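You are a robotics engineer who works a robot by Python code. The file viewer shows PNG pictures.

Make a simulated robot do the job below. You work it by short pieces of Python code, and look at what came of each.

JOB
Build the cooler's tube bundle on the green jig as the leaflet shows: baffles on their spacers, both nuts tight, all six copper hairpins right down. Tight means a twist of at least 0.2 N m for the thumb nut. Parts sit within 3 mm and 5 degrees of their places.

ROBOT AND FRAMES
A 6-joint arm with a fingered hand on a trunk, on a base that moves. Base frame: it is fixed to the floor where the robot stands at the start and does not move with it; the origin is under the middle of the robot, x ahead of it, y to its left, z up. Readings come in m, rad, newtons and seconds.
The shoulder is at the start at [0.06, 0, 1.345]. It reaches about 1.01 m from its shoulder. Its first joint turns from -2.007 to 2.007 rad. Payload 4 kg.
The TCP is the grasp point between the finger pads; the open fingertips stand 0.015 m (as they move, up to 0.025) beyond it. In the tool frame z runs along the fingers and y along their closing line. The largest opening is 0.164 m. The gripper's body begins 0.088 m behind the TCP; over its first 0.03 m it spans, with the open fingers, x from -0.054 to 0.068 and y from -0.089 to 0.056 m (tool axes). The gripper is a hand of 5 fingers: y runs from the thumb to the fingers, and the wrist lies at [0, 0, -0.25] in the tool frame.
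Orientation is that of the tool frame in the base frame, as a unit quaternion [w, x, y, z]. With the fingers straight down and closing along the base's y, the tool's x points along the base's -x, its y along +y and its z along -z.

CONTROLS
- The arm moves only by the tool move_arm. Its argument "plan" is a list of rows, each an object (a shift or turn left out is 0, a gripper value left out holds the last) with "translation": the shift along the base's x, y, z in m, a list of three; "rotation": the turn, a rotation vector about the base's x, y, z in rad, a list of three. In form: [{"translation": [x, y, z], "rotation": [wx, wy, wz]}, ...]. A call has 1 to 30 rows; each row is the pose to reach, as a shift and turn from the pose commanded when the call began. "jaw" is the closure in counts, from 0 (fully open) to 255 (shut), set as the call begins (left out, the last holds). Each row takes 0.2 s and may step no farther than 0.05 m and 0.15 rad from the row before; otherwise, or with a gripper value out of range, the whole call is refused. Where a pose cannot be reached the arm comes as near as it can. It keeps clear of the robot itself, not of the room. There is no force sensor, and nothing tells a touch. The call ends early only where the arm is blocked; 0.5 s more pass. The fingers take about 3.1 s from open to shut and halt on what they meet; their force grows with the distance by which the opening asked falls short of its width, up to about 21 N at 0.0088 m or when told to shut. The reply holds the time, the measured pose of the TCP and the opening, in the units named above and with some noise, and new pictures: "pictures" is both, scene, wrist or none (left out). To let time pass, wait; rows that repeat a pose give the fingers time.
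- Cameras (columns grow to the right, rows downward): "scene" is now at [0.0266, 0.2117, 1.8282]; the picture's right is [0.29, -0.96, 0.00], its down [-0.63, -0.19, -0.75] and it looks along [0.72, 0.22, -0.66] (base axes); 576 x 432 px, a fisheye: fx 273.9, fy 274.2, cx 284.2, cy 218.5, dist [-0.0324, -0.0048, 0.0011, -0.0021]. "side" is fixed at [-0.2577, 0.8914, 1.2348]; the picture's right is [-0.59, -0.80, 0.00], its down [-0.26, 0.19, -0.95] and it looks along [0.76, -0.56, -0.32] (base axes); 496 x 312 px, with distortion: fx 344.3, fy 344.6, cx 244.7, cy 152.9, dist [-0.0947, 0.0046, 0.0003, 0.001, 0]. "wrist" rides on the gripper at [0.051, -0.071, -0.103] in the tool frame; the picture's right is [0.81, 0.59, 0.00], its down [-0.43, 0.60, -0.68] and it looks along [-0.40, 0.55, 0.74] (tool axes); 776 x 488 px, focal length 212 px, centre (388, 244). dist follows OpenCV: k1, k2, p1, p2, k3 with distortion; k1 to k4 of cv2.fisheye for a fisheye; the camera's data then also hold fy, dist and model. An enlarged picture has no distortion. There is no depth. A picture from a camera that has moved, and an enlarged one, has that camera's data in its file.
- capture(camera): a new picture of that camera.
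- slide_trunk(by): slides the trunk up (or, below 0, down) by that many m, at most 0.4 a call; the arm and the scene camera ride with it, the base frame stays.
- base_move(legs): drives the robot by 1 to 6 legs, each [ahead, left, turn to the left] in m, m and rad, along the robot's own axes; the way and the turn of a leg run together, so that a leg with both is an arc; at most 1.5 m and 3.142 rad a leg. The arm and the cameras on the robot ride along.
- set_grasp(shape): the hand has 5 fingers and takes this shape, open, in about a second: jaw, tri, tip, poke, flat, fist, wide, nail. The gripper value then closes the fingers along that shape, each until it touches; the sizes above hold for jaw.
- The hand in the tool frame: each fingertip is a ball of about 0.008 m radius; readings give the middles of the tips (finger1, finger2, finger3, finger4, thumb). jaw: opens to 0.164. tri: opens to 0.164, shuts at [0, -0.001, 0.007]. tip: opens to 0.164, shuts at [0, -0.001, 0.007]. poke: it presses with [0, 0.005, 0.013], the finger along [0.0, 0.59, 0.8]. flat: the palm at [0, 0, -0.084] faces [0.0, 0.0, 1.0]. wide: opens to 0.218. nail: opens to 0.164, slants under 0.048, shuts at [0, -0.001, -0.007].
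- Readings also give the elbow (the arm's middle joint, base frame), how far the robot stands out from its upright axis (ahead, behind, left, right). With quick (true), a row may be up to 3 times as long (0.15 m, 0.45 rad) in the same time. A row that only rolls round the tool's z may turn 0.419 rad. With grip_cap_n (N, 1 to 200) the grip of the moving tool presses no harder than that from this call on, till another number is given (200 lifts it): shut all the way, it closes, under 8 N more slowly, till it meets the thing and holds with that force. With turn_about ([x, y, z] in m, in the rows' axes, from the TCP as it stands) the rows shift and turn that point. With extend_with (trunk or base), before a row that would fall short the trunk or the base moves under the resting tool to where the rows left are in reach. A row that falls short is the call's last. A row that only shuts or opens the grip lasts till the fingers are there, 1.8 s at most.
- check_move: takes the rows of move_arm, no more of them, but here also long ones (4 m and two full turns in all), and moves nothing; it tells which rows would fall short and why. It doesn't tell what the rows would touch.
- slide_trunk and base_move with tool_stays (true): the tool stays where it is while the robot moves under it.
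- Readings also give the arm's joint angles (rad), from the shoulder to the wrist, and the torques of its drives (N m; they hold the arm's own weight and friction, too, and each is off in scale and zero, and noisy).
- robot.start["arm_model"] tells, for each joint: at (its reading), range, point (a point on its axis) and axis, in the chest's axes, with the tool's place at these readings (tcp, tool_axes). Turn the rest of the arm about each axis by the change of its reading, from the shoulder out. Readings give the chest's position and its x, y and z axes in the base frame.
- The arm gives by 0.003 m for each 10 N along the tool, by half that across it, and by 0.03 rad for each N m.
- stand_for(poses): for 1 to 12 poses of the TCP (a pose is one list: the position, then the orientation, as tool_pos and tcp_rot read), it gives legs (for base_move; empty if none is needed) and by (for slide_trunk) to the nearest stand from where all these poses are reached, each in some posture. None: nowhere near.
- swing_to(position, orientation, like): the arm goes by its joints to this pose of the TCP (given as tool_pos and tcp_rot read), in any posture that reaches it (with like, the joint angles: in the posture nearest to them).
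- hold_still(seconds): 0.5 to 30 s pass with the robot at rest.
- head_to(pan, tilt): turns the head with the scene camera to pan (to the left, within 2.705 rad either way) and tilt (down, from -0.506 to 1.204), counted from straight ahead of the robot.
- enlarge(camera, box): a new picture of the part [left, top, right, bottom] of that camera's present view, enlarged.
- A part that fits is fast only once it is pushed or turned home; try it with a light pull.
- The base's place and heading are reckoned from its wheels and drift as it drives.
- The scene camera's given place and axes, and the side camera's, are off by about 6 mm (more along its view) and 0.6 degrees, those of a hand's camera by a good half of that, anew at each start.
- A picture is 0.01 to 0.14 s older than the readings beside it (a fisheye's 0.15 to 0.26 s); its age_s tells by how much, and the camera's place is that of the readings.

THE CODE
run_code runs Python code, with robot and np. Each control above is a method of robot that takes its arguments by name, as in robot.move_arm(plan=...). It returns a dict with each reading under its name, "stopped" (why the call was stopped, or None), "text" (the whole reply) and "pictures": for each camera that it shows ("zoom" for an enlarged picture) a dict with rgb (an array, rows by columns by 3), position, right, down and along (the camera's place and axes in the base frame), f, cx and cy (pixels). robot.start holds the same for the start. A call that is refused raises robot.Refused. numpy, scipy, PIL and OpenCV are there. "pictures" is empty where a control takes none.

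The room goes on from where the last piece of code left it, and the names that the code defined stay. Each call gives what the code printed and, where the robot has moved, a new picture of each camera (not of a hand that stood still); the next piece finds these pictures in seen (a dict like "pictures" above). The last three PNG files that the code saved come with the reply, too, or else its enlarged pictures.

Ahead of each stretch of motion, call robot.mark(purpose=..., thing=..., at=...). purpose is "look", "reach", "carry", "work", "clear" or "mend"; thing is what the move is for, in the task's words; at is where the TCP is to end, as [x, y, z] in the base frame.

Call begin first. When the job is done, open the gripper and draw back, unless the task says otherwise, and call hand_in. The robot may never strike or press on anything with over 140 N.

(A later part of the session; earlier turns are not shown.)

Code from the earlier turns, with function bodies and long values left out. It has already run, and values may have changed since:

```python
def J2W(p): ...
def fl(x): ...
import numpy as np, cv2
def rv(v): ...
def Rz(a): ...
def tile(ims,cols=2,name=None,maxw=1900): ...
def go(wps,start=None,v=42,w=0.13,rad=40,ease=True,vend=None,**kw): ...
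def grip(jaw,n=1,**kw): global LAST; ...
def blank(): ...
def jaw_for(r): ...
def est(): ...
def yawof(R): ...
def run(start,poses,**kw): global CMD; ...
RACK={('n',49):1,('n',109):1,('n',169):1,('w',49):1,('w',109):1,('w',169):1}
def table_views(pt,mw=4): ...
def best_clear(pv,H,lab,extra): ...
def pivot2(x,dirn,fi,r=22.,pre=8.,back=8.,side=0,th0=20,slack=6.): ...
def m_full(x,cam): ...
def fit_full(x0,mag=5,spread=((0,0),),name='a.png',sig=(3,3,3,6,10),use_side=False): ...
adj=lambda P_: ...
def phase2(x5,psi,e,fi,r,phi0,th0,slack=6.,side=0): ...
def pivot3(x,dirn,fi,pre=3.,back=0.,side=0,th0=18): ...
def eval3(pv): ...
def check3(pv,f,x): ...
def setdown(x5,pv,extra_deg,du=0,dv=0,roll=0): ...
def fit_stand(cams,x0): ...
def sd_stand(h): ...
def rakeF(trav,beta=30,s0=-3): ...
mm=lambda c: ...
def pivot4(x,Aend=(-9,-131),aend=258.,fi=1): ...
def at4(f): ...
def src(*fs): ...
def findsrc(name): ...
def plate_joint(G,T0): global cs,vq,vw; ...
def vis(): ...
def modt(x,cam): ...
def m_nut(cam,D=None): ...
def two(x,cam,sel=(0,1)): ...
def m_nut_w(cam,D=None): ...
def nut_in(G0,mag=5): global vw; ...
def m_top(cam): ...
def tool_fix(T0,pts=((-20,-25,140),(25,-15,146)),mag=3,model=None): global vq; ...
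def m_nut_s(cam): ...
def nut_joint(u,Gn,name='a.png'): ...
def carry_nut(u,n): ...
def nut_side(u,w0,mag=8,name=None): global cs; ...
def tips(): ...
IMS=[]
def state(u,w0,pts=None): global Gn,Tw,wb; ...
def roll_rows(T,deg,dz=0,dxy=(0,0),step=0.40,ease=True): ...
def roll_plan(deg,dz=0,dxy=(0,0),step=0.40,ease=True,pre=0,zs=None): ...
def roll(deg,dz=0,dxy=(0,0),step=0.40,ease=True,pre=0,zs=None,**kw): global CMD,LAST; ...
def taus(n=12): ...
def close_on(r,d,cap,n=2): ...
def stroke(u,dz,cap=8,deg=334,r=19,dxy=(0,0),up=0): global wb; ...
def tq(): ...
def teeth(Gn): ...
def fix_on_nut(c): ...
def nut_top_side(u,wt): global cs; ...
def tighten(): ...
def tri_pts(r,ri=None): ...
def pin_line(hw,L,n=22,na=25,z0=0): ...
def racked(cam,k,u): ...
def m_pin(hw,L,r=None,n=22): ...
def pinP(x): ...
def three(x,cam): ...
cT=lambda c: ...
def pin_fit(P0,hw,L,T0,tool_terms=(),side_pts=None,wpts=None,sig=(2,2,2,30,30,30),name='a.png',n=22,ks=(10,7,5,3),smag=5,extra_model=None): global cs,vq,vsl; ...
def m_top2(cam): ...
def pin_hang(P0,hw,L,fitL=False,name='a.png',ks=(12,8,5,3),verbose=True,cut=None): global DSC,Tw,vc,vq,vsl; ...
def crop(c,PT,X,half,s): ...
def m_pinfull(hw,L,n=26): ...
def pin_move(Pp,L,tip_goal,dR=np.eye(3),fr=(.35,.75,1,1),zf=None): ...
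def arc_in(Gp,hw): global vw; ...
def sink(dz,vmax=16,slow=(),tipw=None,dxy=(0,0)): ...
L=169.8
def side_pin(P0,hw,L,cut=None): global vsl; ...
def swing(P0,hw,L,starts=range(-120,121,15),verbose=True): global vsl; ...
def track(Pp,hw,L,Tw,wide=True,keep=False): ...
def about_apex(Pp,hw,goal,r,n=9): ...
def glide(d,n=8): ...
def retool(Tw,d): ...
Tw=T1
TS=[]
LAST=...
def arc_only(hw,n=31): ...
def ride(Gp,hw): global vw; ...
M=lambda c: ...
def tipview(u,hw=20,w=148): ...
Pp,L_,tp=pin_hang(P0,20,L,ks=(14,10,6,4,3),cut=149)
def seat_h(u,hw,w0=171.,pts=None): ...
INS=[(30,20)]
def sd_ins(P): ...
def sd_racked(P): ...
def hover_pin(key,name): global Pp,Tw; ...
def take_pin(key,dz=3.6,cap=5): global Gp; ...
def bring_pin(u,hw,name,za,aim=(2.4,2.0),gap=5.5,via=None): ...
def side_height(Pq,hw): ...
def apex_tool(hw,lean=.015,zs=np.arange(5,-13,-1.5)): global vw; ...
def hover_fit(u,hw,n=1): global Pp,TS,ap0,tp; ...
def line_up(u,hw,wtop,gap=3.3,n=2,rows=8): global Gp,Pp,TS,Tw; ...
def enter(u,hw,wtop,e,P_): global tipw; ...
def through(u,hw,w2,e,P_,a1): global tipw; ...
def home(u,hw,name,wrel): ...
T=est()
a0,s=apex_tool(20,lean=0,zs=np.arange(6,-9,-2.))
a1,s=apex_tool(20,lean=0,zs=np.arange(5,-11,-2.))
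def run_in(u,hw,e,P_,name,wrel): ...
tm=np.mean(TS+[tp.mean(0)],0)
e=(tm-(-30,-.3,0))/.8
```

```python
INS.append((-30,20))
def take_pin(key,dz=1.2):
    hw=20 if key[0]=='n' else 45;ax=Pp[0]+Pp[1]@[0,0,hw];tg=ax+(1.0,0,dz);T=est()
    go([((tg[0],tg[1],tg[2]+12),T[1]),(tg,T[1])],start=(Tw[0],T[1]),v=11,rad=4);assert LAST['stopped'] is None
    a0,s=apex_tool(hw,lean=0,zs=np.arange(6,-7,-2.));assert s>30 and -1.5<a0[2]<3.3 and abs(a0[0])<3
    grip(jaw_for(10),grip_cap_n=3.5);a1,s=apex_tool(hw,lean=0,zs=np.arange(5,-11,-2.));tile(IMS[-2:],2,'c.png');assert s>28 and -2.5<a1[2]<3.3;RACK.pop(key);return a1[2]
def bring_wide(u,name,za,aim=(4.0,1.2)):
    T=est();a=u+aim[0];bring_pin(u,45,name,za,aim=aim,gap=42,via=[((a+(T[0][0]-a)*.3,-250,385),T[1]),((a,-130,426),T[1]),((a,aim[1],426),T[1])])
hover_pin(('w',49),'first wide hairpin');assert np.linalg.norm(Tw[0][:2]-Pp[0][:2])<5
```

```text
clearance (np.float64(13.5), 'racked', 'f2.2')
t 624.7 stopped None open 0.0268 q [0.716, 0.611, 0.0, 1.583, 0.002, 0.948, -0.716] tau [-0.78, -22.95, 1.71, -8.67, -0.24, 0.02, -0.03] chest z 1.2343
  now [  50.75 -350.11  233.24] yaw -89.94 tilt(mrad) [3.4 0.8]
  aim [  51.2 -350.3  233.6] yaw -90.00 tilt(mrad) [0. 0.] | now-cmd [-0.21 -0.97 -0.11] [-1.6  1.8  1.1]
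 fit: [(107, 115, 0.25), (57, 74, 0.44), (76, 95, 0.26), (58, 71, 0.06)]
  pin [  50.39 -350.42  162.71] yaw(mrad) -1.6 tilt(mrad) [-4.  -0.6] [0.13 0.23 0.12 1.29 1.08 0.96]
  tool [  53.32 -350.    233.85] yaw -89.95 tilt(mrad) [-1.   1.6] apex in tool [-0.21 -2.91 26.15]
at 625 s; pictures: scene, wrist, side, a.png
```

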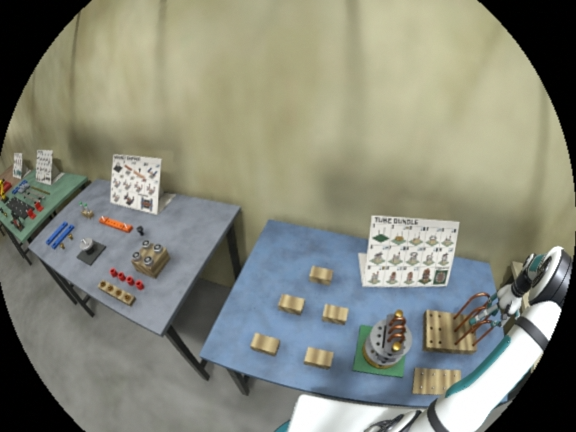

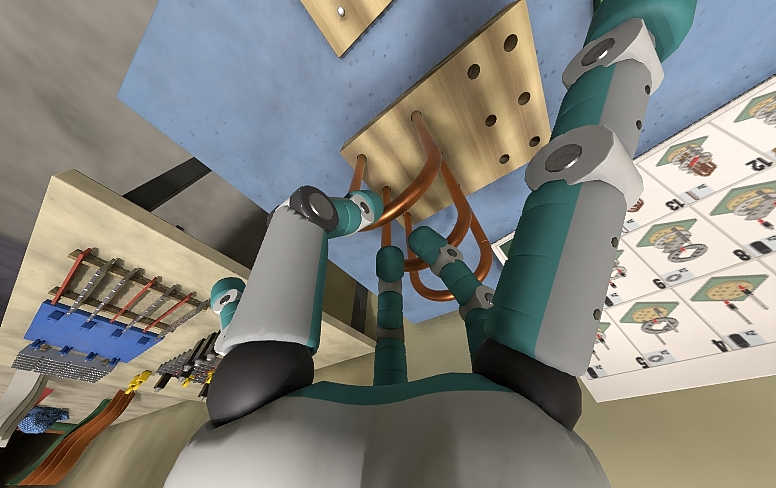

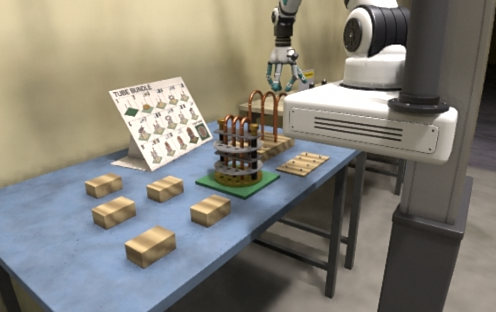

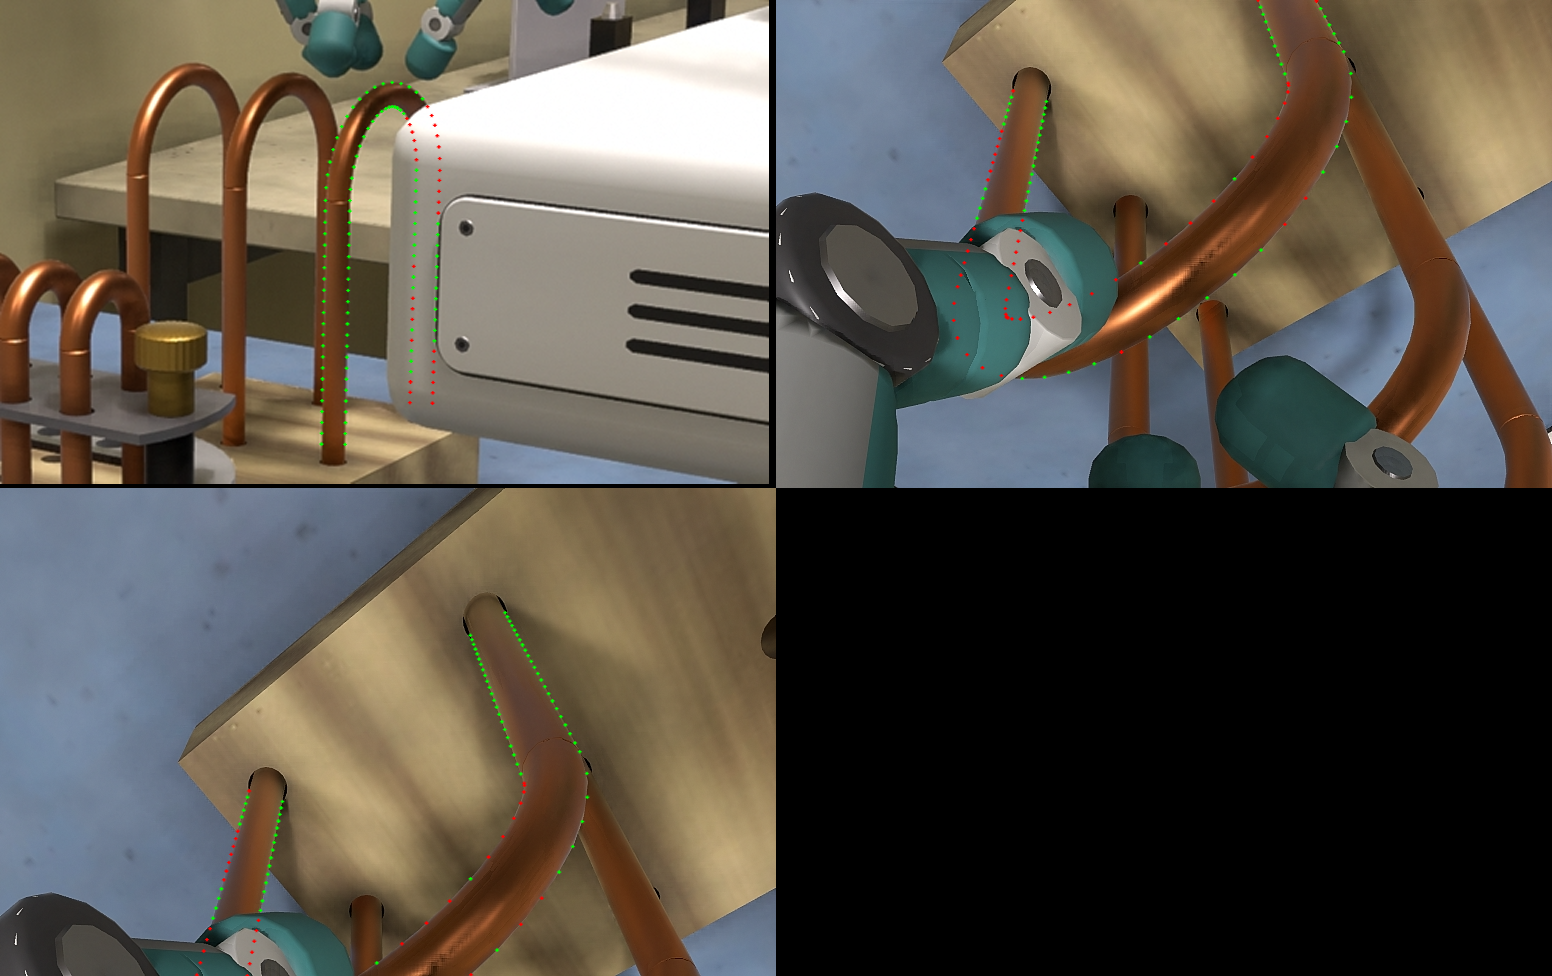

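```python
za=take_pin(('w',49));print(za)
bring_wide(30,'first wide hairpin into the far row',za)
hover_fit(30,45,n=1)
```

```text
t 626.0 stopped None open 0.0268 q [0.719, 0.646, 0.0, 1.597, 0.002, 0.901, -0.719] tau [-0.34, -23.7, 1.67, -8.16, -0.24, -0.02, -0.07] chest z 1.2344
  now [  48.43 -349.52  209.98] yaw -89.99 tilt(mrad) [2.7 0.7]
  aim [  51.37 -350.24  208.91] yaw -90.00 tilt(mrad) [ 0. -0.] | now-cmd [-0.58 -0.14  1.58] [-2.3  1.7  0.2]
  apex in tool [ 0.5 -0.4  1.9  7.5 -4.1] score 49 [27, 47, 48, 48, 49, 23, 15]
t 627.5 stopped None open 0.0072 q [0.719, 0.646, 0.0, 1.597, 0.002, 0.899, -0.719] tau [-0.58, -24.24, 1.63, -8.9, -0.18, 0.11, -0.04] chest z 1.2343
  tips [[104.7, -33.8, -3.0], [8.8, 11.7, 5.8], [-7.1, 10.3, 6.2], [-104.2, -34.0, -3.1], [0.1, -9.7, 6.8]] r [110.   14.6  12.5 109.6   9.7]
  apex in tool [ 0.4 -0.9  0.7  6.3 -0.6] score 46 [21, 41, 44, 46, 43, 18, 15, 14]
0.6907297047628523
30 21.0
t 634.3 stopped None open 0.0071 q [0.079, 0.03, 0.0, 2.028, 0.002, 1.086, -0.079] tau [-0.26, -13.75, 1.87, -9.65, -0.08, -0.03, -0.12] chest z 1.2339
  now [ 32.15   2.16 370.03] yaw -89.93 tilt(mrad) [0.9 1.4]
  aim [ 34.     1.2  370.24] yaw -90.00 tilt(mrad) [-0. -0.] | now-cmd [-0.31 -0.74  0.56] [-4.1  2.4  1.2]
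[[101.0, -33.3, -1.0], [8.5, 10.5, 6.6], [-8.5, 11.1, 6.7], [-100.4, -32.0, -0.4], [-0.3, -11.3, 6.6]]
  apex in tool [  0.3  -0.4   1.5 -30.6 -31. ] score 53 [53, 53, 53, 52, 53, 53, 19, 17, 24, 21, 23, 13]
  t 634.3 score 116 bend 2.80 tips 3.24 w 154.50 lean -2.7
 fit: [(62, 69, 0.48), (73, 96, 0.44), (83, 92, 0.31), (104, 123, 0.32), (112, 159, 0.59), (220, 245, 0.33), (143, 171, 0.69), (203, 235, 0.4), (132, 134, 0.33)]
  tool [ 33.12   1.65 370.18] yaw -89.98 tilt(mrad) [3.7 4.2] minus est [ 0.42 -0.22  0.47] head [-0.5  2.2 -0.4  2.1  0.6 -0.6]
  pin [ 32.43   2.26 324.19] yaw(mrad) 26.3 tilt(mrad) [ 2.  -3.7] L 169.80 [0.07 0.08 0.06 0.42 0.45 0.63 0.02]
  tips [[31.88, 47.59, 154.47], [34.25, -42.38, 154.3]] apex in tool [ 0.52 -0.85  1.  ]
  t 634.3 score 73 tips (33.39 2.48) yaw 25
  t 634.3 score 72 tips (33.60 1.40) yaw 26
[ 33.49   1.94 154.39]
at 635 s; pictures: scene, wrist, side, c.png, a.png, b.png
```

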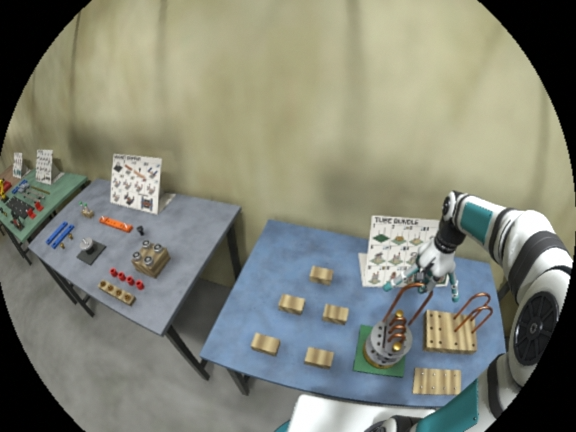

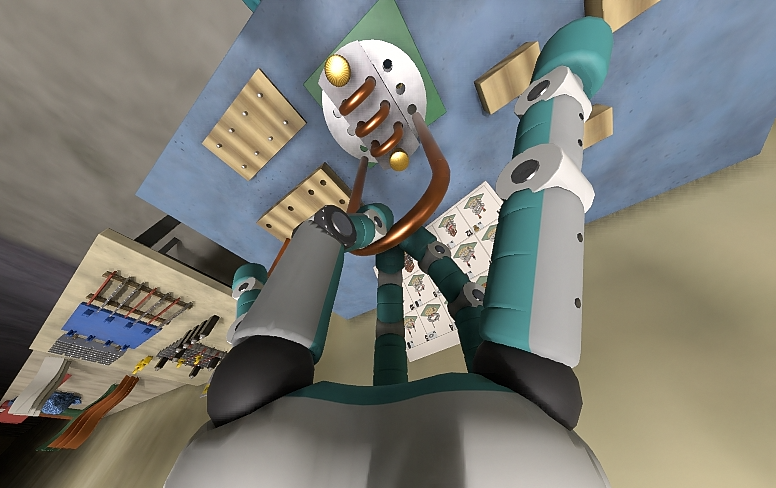

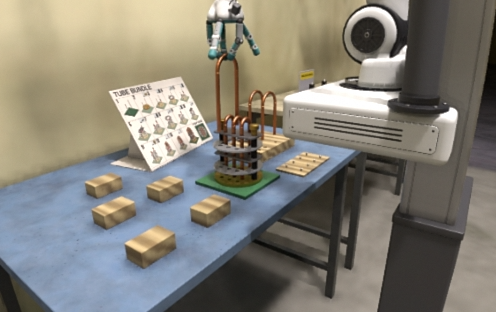

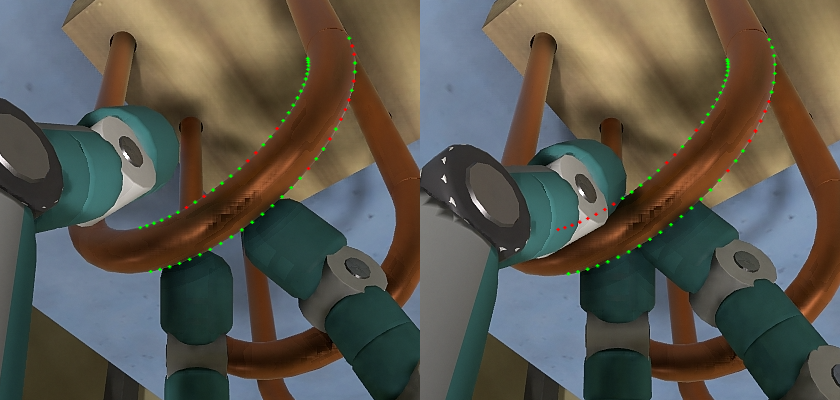

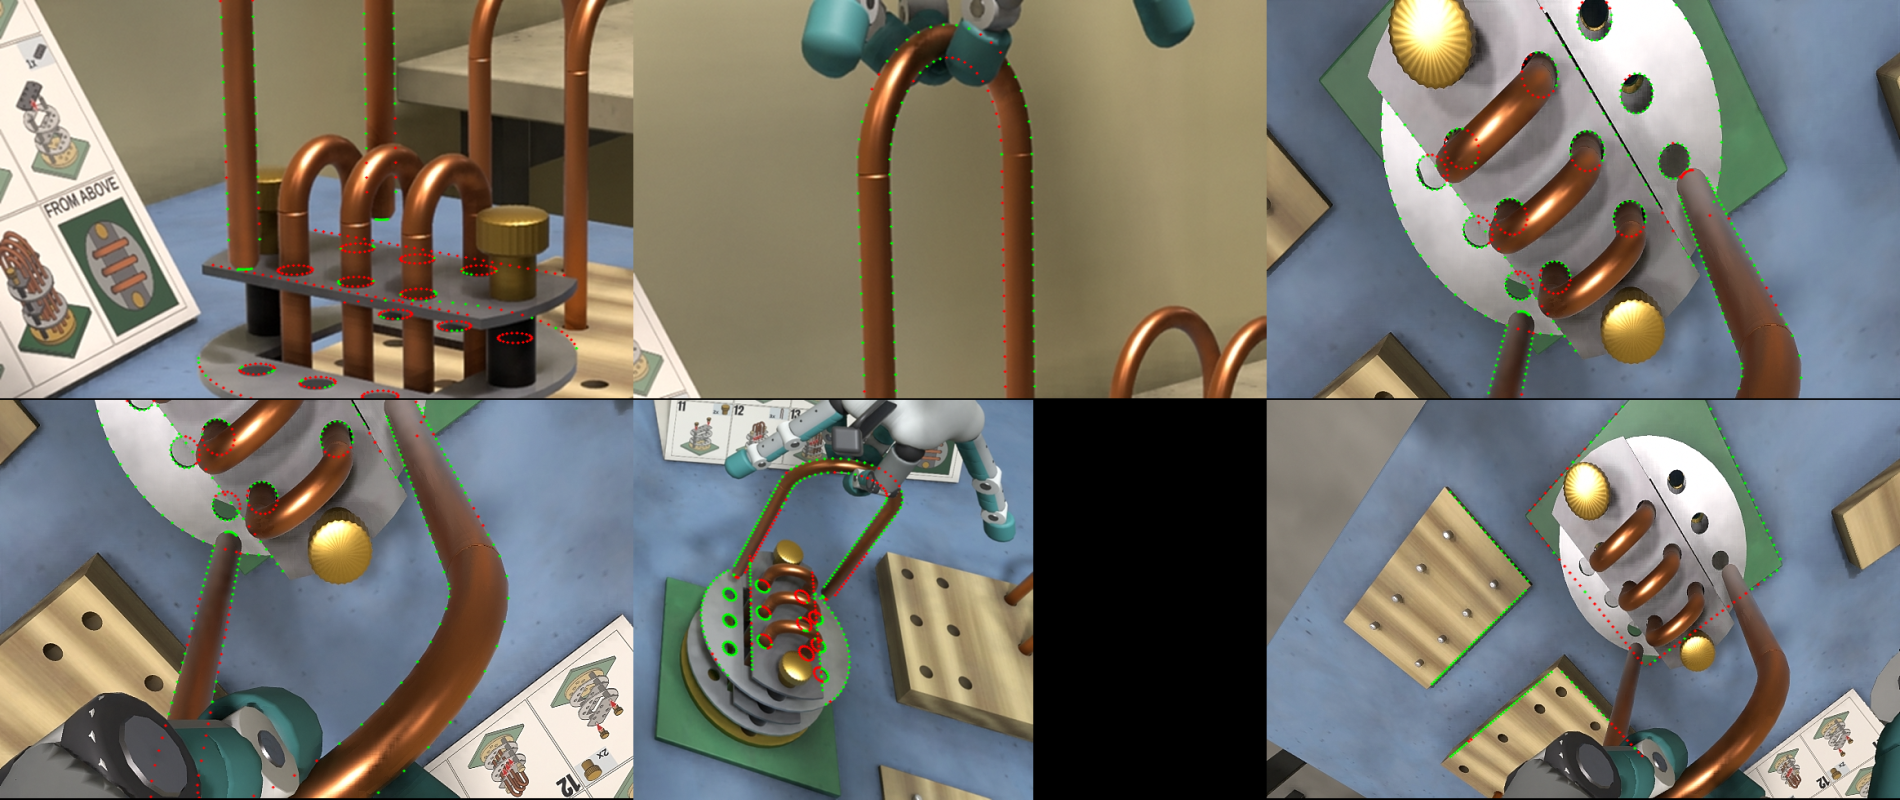

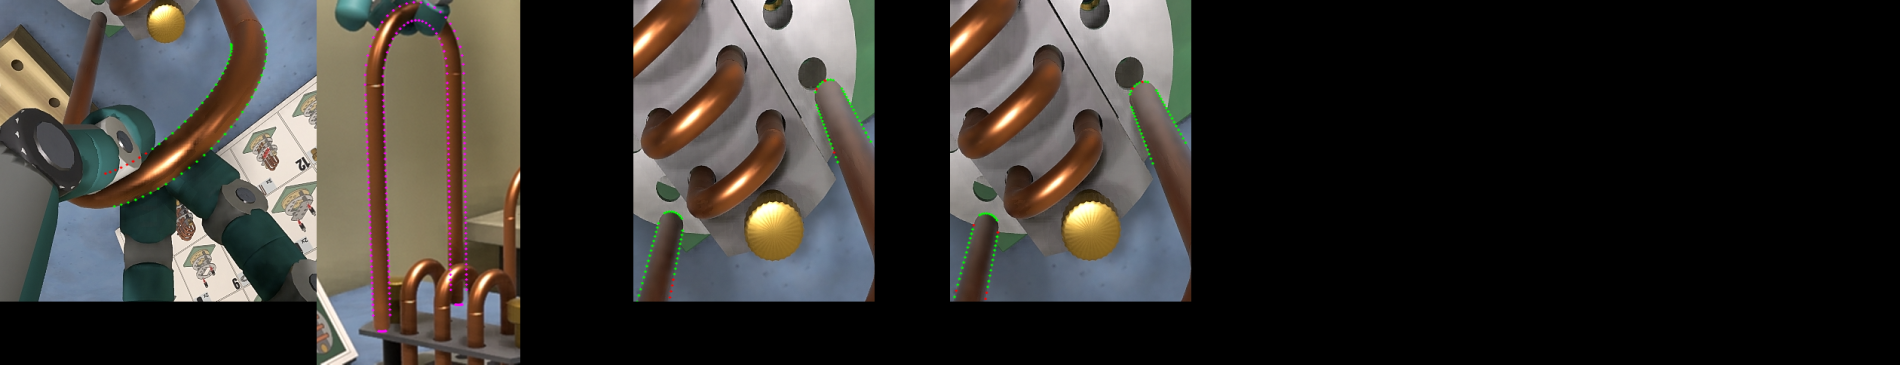

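```python
e,P_=line_up(30,45,112.75,rows=9)
```

```text
shift [ -3.6   -2.09 -38.34] yaw -26
t 636.9 stopped None open 0.0068 q [0.087, 0.066, 0.0, 2.089, 0.003, 0.983, -0.061] tau [-0.83, -13.73, 1.59, -9.29, -0.28, 0.04, -0.04] chest z 1.2339
  now [ 27.68   0.59 330.4 ] yaw -91.63 tilt(mrad) [ 2.2 -0.6]
  aim [ 29.09  -0.2  331.37] yaw -91.51 tilt(mrad) [-0. -0.] | now-cmd [-1.17 -0.25 -0.73] [-2.8  0.5 -2.1]
  t 636.9 score 70 tips (28.26 -1.17) yaw -40
  t 636.9 score 58 tips (34.12 1.55) yaw -32
off [ 1.43  0.11 -0.79]
at 638 s; pictures: scene, wrist, side, b.png
```

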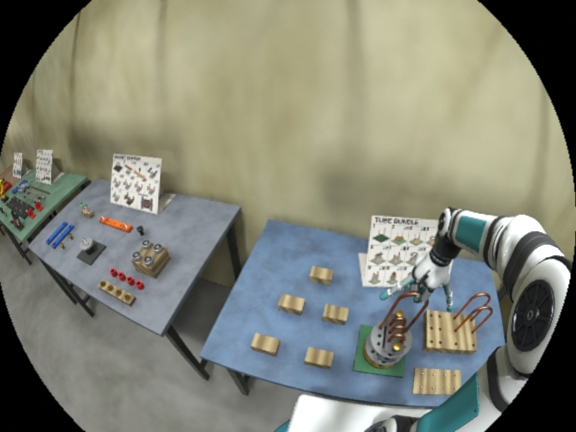

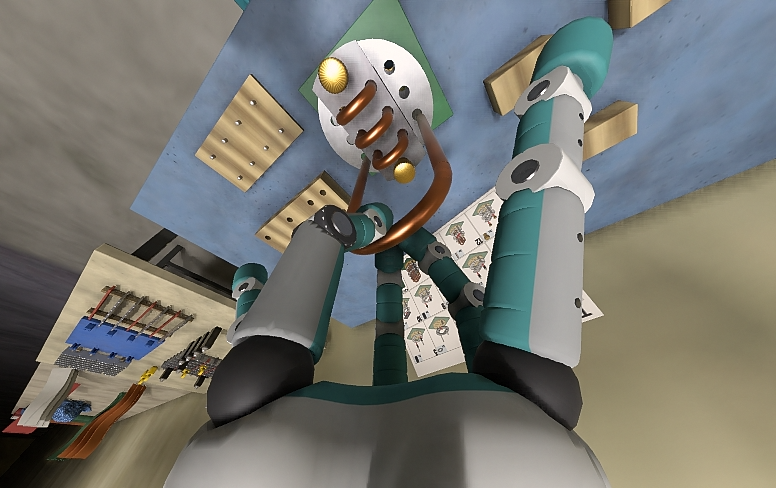

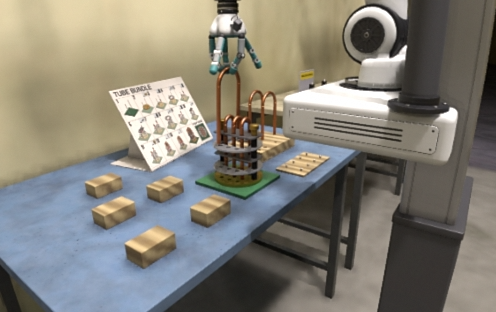

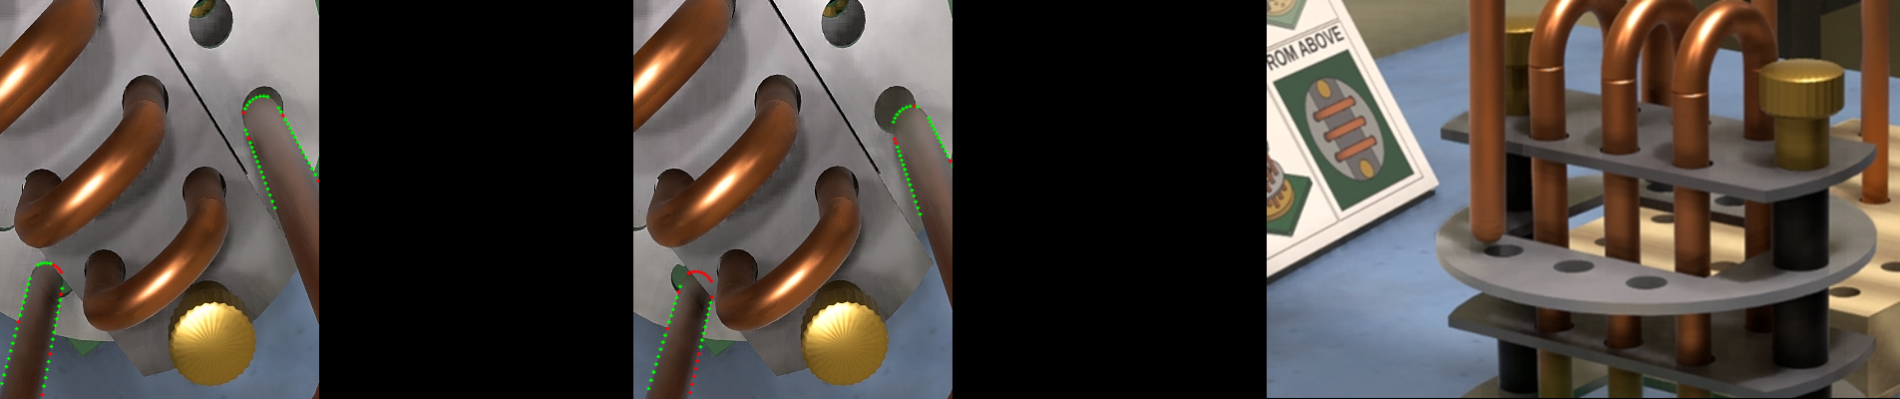

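```python
a,s=apex_tool(45,lean=0,zs=np.arange(4,-6,-2.))
ax=Tw[0]+Tw[1]@a;R0=Rz(-.036);Pm=(ax-R0@[0,0,45],R0);TS=[];YS=[]
for k in range(5):
    r=robot.hold_still(seconds=0.5+.07*k);LAST=r;P_,t=track(Pm,45,L,Tw,wide=True);TS.append(t);YS.append(yawof(P_[1]))
print(np.mean(TS,0),np.std(TS,0),np.mean(YS));tile(IMS[-6:],6,'a.png');print(np.round(np.array(LAST['fingertips'])*1e3,1).tolist())
```

```text
apex in tool [  0.6  -0.7   1.6 -38.9  -6.5] score 54 [54, 54, 54, 54, 17]
  t 638.0 score 58 tips (35.15 1.60) yaw -33
  t 638.6 score 38 tips (35.21 -2.01) yaw -41
  t 639.2 score 56 tips (33.32 1.20) yaw -34
  t 639.9 score 48 tips (36.29 -0.46) yaw -10
  t 640.7 score 61 tips (31.49 -0.29) yaw 6
[ 34.2929   0.0077 114.646 ] [1.6964 1.2906 0.0308] -0.02246644858697976
[[101.0, -33.3, -1.0], [9.7, 9.9, 5.9], [-7.1, 9.2, 6.9], [-100.4, -32.0, -0.4], [-0.3, -11.3, 6.6]]
at 641 s; pictures: scene, wrist, side, a.png
```

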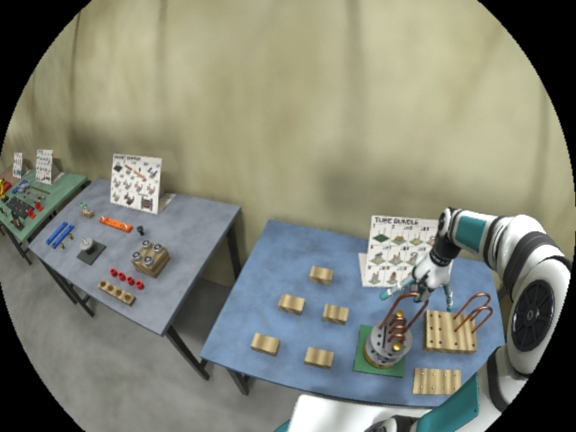

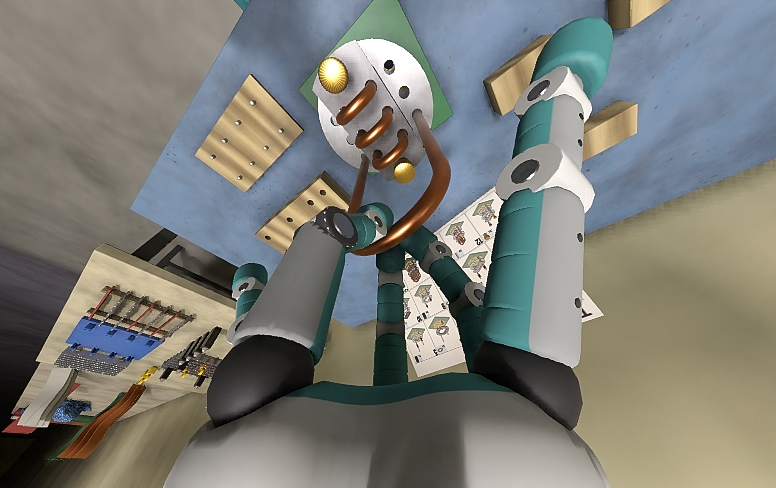

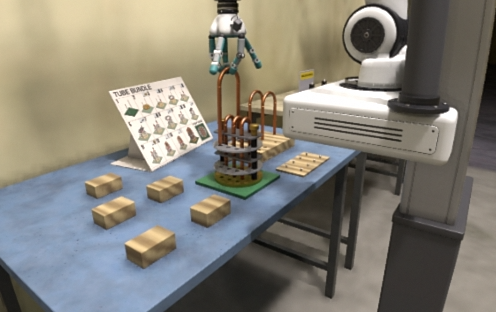

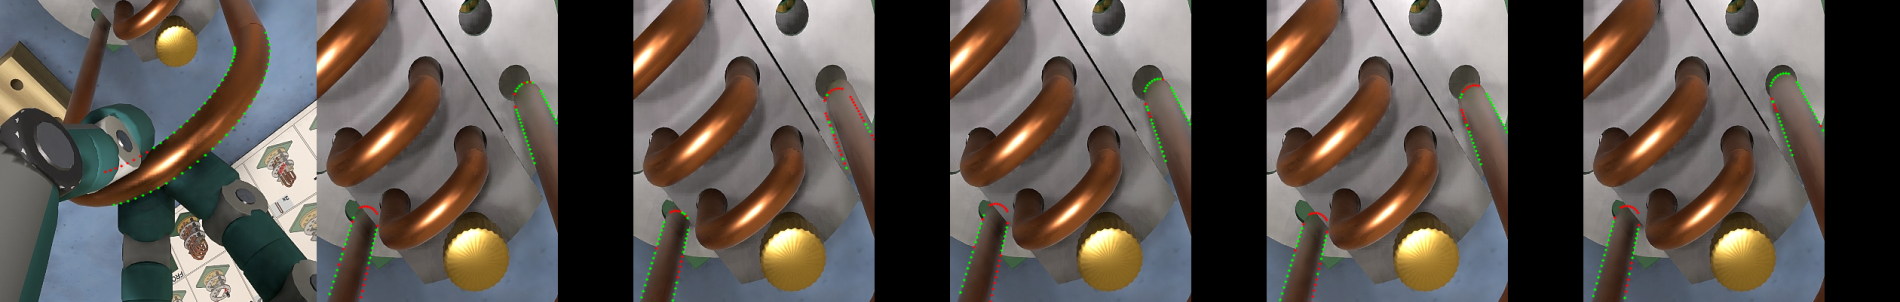

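```python
R0=Rz(0.0);Pm=(ax-R0@[0,0,45],R0)
Pp,L_,tp=pin_hang((ax-rv([0,-.01,0])@[0,0,45],rv([0,-.01,0])),45,L,ks=(10,7,5,3));TS=[];YS=[]
for k in range(4):
    if k: LAST=robot.hold_still(seconds=0.5+.09*k)
    P_,t=track(Pp,45,L,Tw,wide=False);TS.append(t);YS.append(yawof(P_[1]))
print(np.mean(TS,0),np.std(TS,0),np.mean(YS));tile(IMS[-4:],4,'b.png');print(np.round(np.array(LAST['fingertips'])*1e3,1).tolist())
```

```text
fit: [(40, 56, 0.52), (71, 93, 0.73), (79, 97, 0.37), (85, 118, 0.41), (130, 148, 0.54), (188, 220, 0.35), (118, 166, 0.57), (187, 225, 0.41), (142, 146, 0.23)]
  tool [ 29.91  -1.98 331.13] yaw -91.53 tilt(mrad) [4.4 0.9] minus est [ 0.81 -1.77 -0.25] head [-1.4 -1.1  0.9 -1.3  1.3 -0.6]
  pin [ 28.42  -0.64 287.51] yaw(mrad) 11.7 tilt(mrad) [  2.2 -19.9] L 169.79 [0.06 0.06 0.09 0.45 0.47 0.65 0.02]
  tips [[31.26, 44.72, 117.83], [32.32, -45.27, 117.66]] apex in tool [ 1.18 -2.43 -1.36]
  t 640.7 score 63 tips (31.56 -0.22) yaw 15
  t 641.3 score 35 tips (26.00 -0.23) yaw 52
  t 642.0 score 43 tips (26.98 -2.27) yaw 10
  t 642.8 score 41 tips (26.37 -5.15) yaw 27
[ 27.7283  -1.9684 117.7208] [2.241  2.0157 0.019 ] 0.025957170312198064
[[101.0, -33.3, -1.0], [8.2, 10.0, 6.9], [-7.1, 9.2, 6.9], [-100.4, -32.0, -0.4], [-0.3, -11.3, 6.6]]
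at 643 s; pictures: scene, wrist, side, a.png, b.png
```

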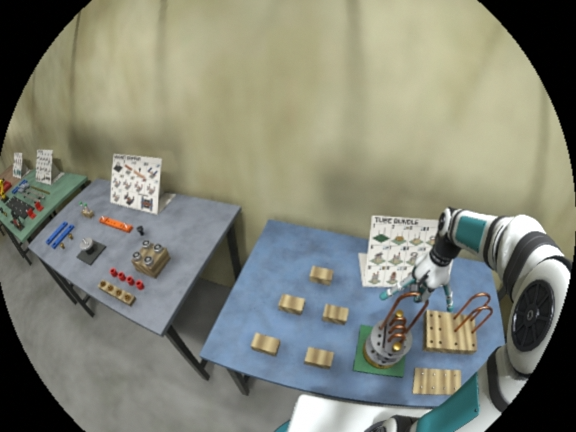

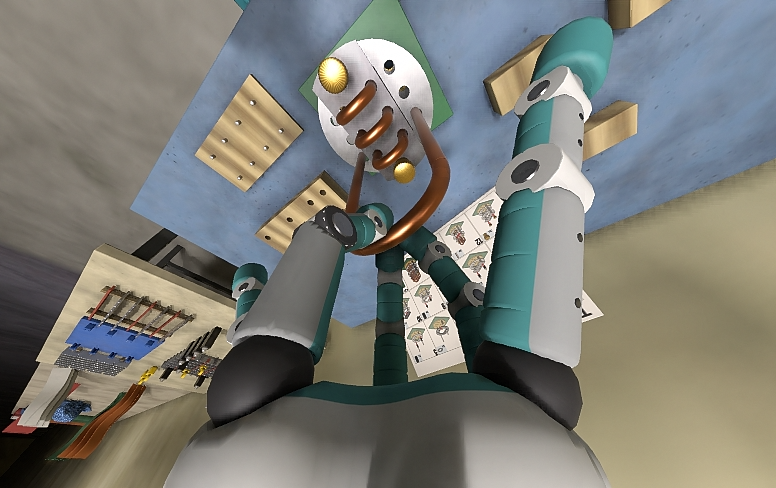

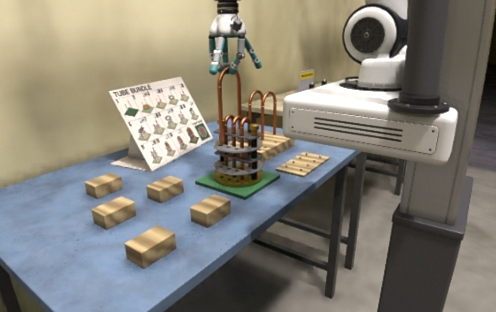

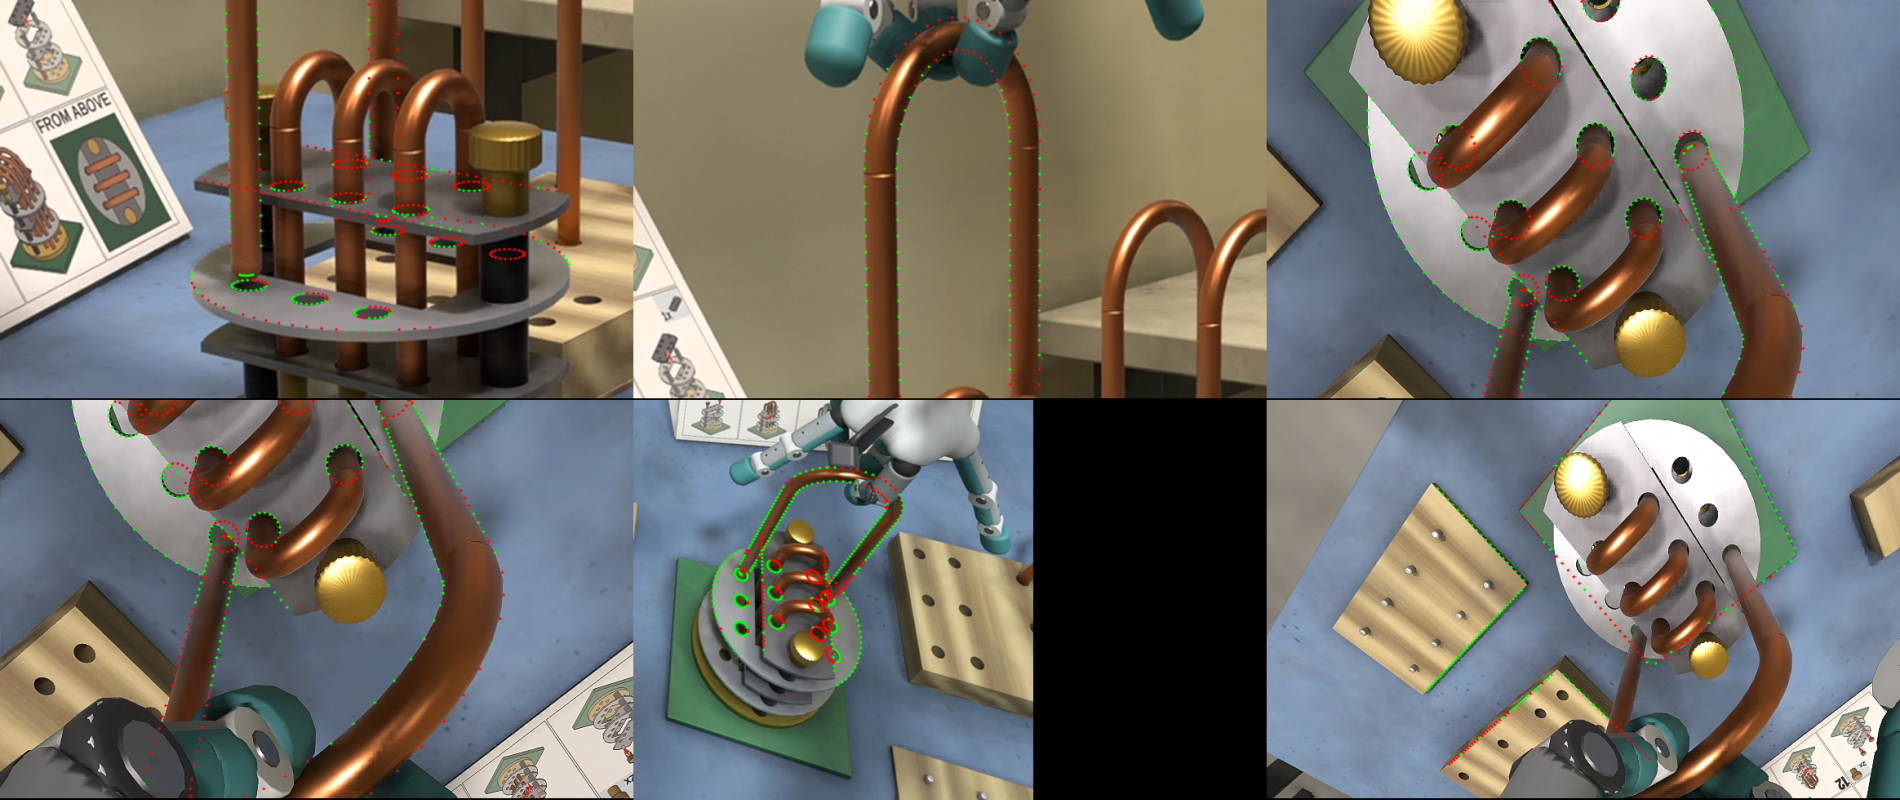

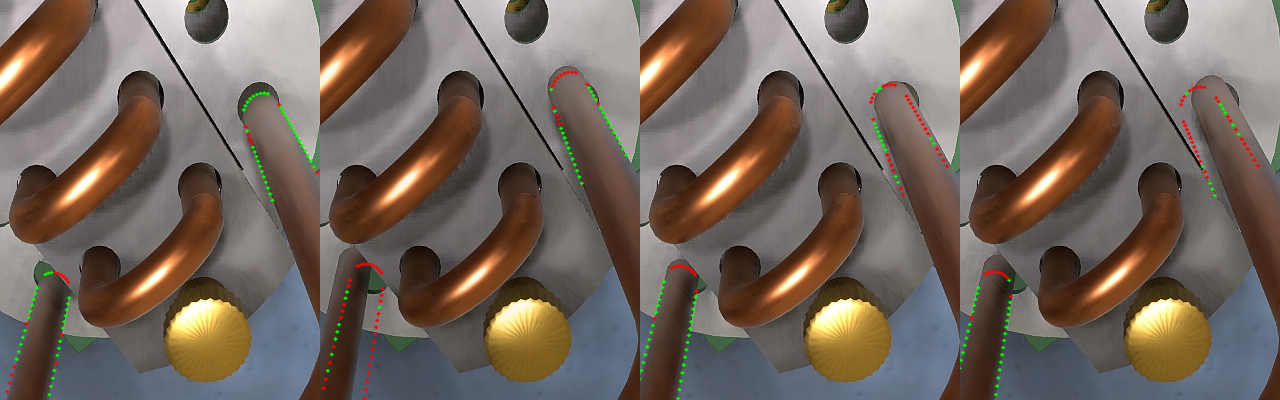

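```python
import inspect
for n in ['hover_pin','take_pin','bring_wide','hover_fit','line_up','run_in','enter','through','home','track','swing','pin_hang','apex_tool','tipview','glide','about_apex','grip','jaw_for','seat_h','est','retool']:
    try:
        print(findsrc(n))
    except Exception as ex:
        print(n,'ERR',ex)
blank()
```

```text
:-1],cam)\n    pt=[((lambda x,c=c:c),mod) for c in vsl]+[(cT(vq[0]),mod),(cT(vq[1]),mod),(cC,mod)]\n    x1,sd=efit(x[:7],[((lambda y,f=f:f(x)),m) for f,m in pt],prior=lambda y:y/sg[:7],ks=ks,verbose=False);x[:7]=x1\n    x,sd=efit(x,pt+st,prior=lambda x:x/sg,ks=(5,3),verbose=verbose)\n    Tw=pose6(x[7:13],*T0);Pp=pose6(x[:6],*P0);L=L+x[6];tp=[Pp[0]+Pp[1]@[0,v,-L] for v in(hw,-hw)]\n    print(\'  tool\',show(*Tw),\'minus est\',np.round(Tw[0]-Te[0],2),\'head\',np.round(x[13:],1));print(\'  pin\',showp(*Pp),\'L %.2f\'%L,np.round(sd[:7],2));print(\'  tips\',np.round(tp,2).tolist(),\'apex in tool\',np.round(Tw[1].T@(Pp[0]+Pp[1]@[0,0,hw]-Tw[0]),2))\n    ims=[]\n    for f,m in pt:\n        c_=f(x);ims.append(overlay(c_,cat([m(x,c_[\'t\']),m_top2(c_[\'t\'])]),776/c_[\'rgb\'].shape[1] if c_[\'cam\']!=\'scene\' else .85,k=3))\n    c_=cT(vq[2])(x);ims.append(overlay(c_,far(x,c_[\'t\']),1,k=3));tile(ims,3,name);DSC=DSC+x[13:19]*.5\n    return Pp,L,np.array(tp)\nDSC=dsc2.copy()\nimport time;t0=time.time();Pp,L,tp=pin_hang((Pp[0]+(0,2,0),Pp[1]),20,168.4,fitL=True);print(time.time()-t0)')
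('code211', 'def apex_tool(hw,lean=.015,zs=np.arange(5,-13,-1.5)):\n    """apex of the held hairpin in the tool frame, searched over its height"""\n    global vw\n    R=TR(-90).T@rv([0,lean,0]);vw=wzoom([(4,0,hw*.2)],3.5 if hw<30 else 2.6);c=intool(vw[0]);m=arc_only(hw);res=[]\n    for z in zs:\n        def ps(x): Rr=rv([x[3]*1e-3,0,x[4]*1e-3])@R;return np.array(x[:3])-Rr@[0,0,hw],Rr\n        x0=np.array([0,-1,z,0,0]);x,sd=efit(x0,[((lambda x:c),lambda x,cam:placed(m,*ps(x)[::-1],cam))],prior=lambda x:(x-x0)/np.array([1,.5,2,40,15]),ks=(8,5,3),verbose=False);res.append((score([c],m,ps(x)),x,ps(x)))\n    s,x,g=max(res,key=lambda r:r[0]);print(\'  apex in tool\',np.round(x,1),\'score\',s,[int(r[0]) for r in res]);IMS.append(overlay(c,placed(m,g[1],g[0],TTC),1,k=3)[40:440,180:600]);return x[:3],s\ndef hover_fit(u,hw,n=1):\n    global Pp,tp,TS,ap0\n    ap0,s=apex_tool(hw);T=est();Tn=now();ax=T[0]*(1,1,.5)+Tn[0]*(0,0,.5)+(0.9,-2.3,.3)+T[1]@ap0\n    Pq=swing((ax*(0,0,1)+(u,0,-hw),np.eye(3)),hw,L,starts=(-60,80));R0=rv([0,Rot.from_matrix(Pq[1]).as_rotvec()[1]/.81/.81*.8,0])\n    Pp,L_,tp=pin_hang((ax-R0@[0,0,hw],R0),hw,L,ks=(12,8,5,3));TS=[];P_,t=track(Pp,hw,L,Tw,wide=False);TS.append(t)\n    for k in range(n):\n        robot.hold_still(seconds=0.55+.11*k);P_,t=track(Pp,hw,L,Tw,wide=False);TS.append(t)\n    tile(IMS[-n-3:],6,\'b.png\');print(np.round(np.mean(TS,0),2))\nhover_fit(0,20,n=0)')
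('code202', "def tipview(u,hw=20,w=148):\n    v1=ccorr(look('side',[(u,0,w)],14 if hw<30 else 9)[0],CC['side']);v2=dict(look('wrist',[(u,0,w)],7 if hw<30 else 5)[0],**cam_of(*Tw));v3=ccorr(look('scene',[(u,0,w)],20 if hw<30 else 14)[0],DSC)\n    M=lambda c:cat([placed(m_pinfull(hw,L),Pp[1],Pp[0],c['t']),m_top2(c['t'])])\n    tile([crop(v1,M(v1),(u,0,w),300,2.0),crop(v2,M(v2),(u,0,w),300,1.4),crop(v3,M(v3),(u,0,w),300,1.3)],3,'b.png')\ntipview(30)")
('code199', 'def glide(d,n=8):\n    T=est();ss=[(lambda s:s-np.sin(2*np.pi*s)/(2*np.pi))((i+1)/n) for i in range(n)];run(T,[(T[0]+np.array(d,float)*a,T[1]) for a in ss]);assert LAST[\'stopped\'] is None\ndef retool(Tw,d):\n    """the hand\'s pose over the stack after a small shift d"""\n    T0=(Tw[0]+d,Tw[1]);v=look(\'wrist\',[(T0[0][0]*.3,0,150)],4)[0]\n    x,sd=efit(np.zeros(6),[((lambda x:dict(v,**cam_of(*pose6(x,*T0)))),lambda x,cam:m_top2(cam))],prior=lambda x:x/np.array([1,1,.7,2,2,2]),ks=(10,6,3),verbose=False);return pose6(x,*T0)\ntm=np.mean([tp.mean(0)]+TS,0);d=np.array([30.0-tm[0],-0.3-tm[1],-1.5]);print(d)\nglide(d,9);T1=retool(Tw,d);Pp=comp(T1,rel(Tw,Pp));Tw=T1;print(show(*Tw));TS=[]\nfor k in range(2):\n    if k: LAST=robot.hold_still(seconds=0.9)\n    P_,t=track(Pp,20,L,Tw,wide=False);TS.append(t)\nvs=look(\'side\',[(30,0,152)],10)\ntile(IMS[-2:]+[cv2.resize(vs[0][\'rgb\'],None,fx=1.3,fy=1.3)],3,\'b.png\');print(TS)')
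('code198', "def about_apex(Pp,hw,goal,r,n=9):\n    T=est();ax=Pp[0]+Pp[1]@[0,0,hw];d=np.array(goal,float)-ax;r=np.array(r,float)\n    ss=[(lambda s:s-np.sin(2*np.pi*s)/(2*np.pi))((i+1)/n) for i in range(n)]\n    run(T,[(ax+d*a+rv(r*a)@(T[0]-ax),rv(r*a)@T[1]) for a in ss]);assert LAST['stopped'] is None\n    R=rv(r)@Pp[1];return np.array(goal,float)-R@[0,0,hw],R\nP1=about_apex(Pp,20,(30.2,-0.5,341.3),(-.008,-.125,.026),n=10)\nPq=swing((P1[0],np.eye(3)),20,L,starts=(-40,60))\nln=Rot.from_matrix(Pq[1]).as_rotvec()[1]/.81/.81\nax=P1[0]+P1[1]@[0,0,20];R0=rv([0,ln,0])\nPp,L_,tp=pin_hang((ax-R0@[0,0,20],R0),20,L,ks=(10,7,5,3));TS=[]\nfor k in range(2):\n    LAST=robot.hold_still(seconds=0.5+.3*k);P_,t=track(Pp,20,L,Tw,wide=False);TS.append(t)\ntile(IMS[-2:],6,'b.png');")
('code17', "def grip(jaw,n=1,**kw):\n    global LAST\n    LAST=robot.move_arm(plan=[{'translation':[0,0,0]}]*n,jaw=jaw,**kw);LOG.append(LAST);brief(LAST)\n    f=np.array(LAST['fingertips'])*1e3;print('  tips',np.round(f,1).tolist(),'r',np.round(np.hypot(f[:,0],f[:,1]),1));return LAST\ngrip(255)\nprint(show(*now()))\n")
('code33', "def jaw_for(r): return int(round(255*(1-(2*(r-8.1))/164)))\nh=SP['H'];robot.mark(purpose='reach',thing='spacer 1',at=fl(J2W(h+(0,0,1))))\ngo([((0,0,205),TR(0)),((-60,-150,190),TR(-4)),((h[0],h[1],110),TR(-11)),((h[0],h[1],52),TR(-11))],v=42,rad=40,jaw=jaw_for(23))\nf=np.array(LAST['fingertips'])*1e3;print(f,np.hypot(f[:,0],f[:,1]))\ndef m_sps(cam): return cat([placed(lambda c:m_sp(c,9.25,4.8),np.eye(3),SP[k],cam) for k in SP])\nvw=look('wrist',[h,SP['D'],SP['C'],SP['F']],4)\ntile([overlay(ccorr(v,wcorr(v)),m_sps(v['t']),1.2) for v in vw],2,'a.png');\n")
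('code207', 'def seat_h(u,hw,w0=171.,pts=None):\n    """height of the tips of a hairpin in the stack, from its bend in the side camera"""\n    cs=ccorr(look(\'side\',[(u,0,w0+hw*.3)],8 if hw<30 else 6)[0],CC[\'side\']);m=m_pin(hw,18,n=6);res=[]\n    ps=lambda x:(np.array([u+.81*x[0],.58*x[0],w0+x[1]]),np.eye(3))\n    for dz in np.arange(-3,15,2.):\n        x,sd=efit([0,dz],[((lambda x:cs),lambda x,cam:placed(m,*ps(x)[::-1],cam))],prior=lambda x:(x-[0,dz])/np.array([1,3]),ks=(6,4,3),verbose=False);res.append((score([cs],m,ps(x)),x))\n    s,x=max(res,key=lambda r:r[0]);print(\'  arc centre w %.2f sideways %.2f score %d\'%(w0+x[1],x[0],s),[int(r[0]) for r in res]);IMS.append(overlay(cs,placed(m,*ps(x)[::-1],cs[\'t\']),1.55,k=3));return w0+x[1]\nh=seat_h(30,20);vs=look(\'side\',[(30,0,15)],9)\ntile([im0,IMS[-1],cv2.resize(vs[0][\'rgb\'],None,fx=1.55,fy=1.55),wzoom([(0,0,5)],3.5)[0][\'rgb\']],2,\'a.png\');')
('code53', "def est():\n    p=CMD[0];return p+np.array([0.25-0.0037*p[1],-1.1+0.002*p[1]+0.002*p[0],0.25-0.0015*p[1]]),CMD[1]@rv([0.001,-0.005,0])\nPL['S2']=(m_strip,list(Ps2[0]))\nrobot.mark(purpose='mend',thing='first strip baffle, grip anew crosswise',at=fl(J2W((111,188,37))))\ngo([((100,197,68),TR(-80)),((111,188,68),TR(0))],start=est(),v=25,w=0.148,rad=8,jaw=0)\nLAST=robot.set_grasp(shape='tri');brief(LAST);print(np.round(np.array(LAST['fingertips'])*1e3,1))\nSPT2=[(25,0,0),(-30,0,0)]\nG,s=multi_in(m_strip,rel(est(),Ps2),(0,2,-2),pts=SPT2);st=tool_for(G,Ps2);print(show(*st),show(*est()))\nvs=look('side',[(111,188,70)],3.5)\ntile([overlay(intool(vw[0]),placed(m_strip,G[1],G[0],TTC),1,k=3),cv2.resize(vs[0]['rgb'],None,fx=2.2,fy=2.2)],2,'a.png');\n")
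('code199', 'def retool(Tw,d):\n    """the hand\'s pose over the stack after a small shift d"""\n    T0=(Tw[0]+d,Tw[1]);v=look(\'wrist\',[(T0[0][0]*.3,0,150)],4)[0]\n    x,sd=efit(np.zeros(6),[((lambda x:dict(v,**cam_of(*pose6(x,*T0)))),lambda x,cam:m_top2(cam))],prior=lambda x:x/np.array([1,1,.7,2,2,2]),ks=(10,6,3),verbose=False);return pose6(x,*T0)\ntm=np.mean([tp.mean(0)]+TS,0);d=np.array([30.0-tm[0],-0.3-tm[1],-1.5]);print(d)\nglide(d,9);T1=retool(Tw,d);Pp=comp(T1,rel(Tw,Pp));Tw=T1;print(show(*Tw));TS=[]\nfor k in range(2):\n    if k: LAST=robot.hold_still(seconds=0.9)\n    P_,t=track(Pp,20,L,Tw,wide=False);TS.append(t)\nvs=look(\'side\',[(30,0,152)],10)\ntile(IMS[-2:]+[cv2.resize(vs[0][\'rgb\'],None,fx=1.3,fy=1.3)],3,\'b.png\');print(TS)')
at 643 s; pictures: z.png
```

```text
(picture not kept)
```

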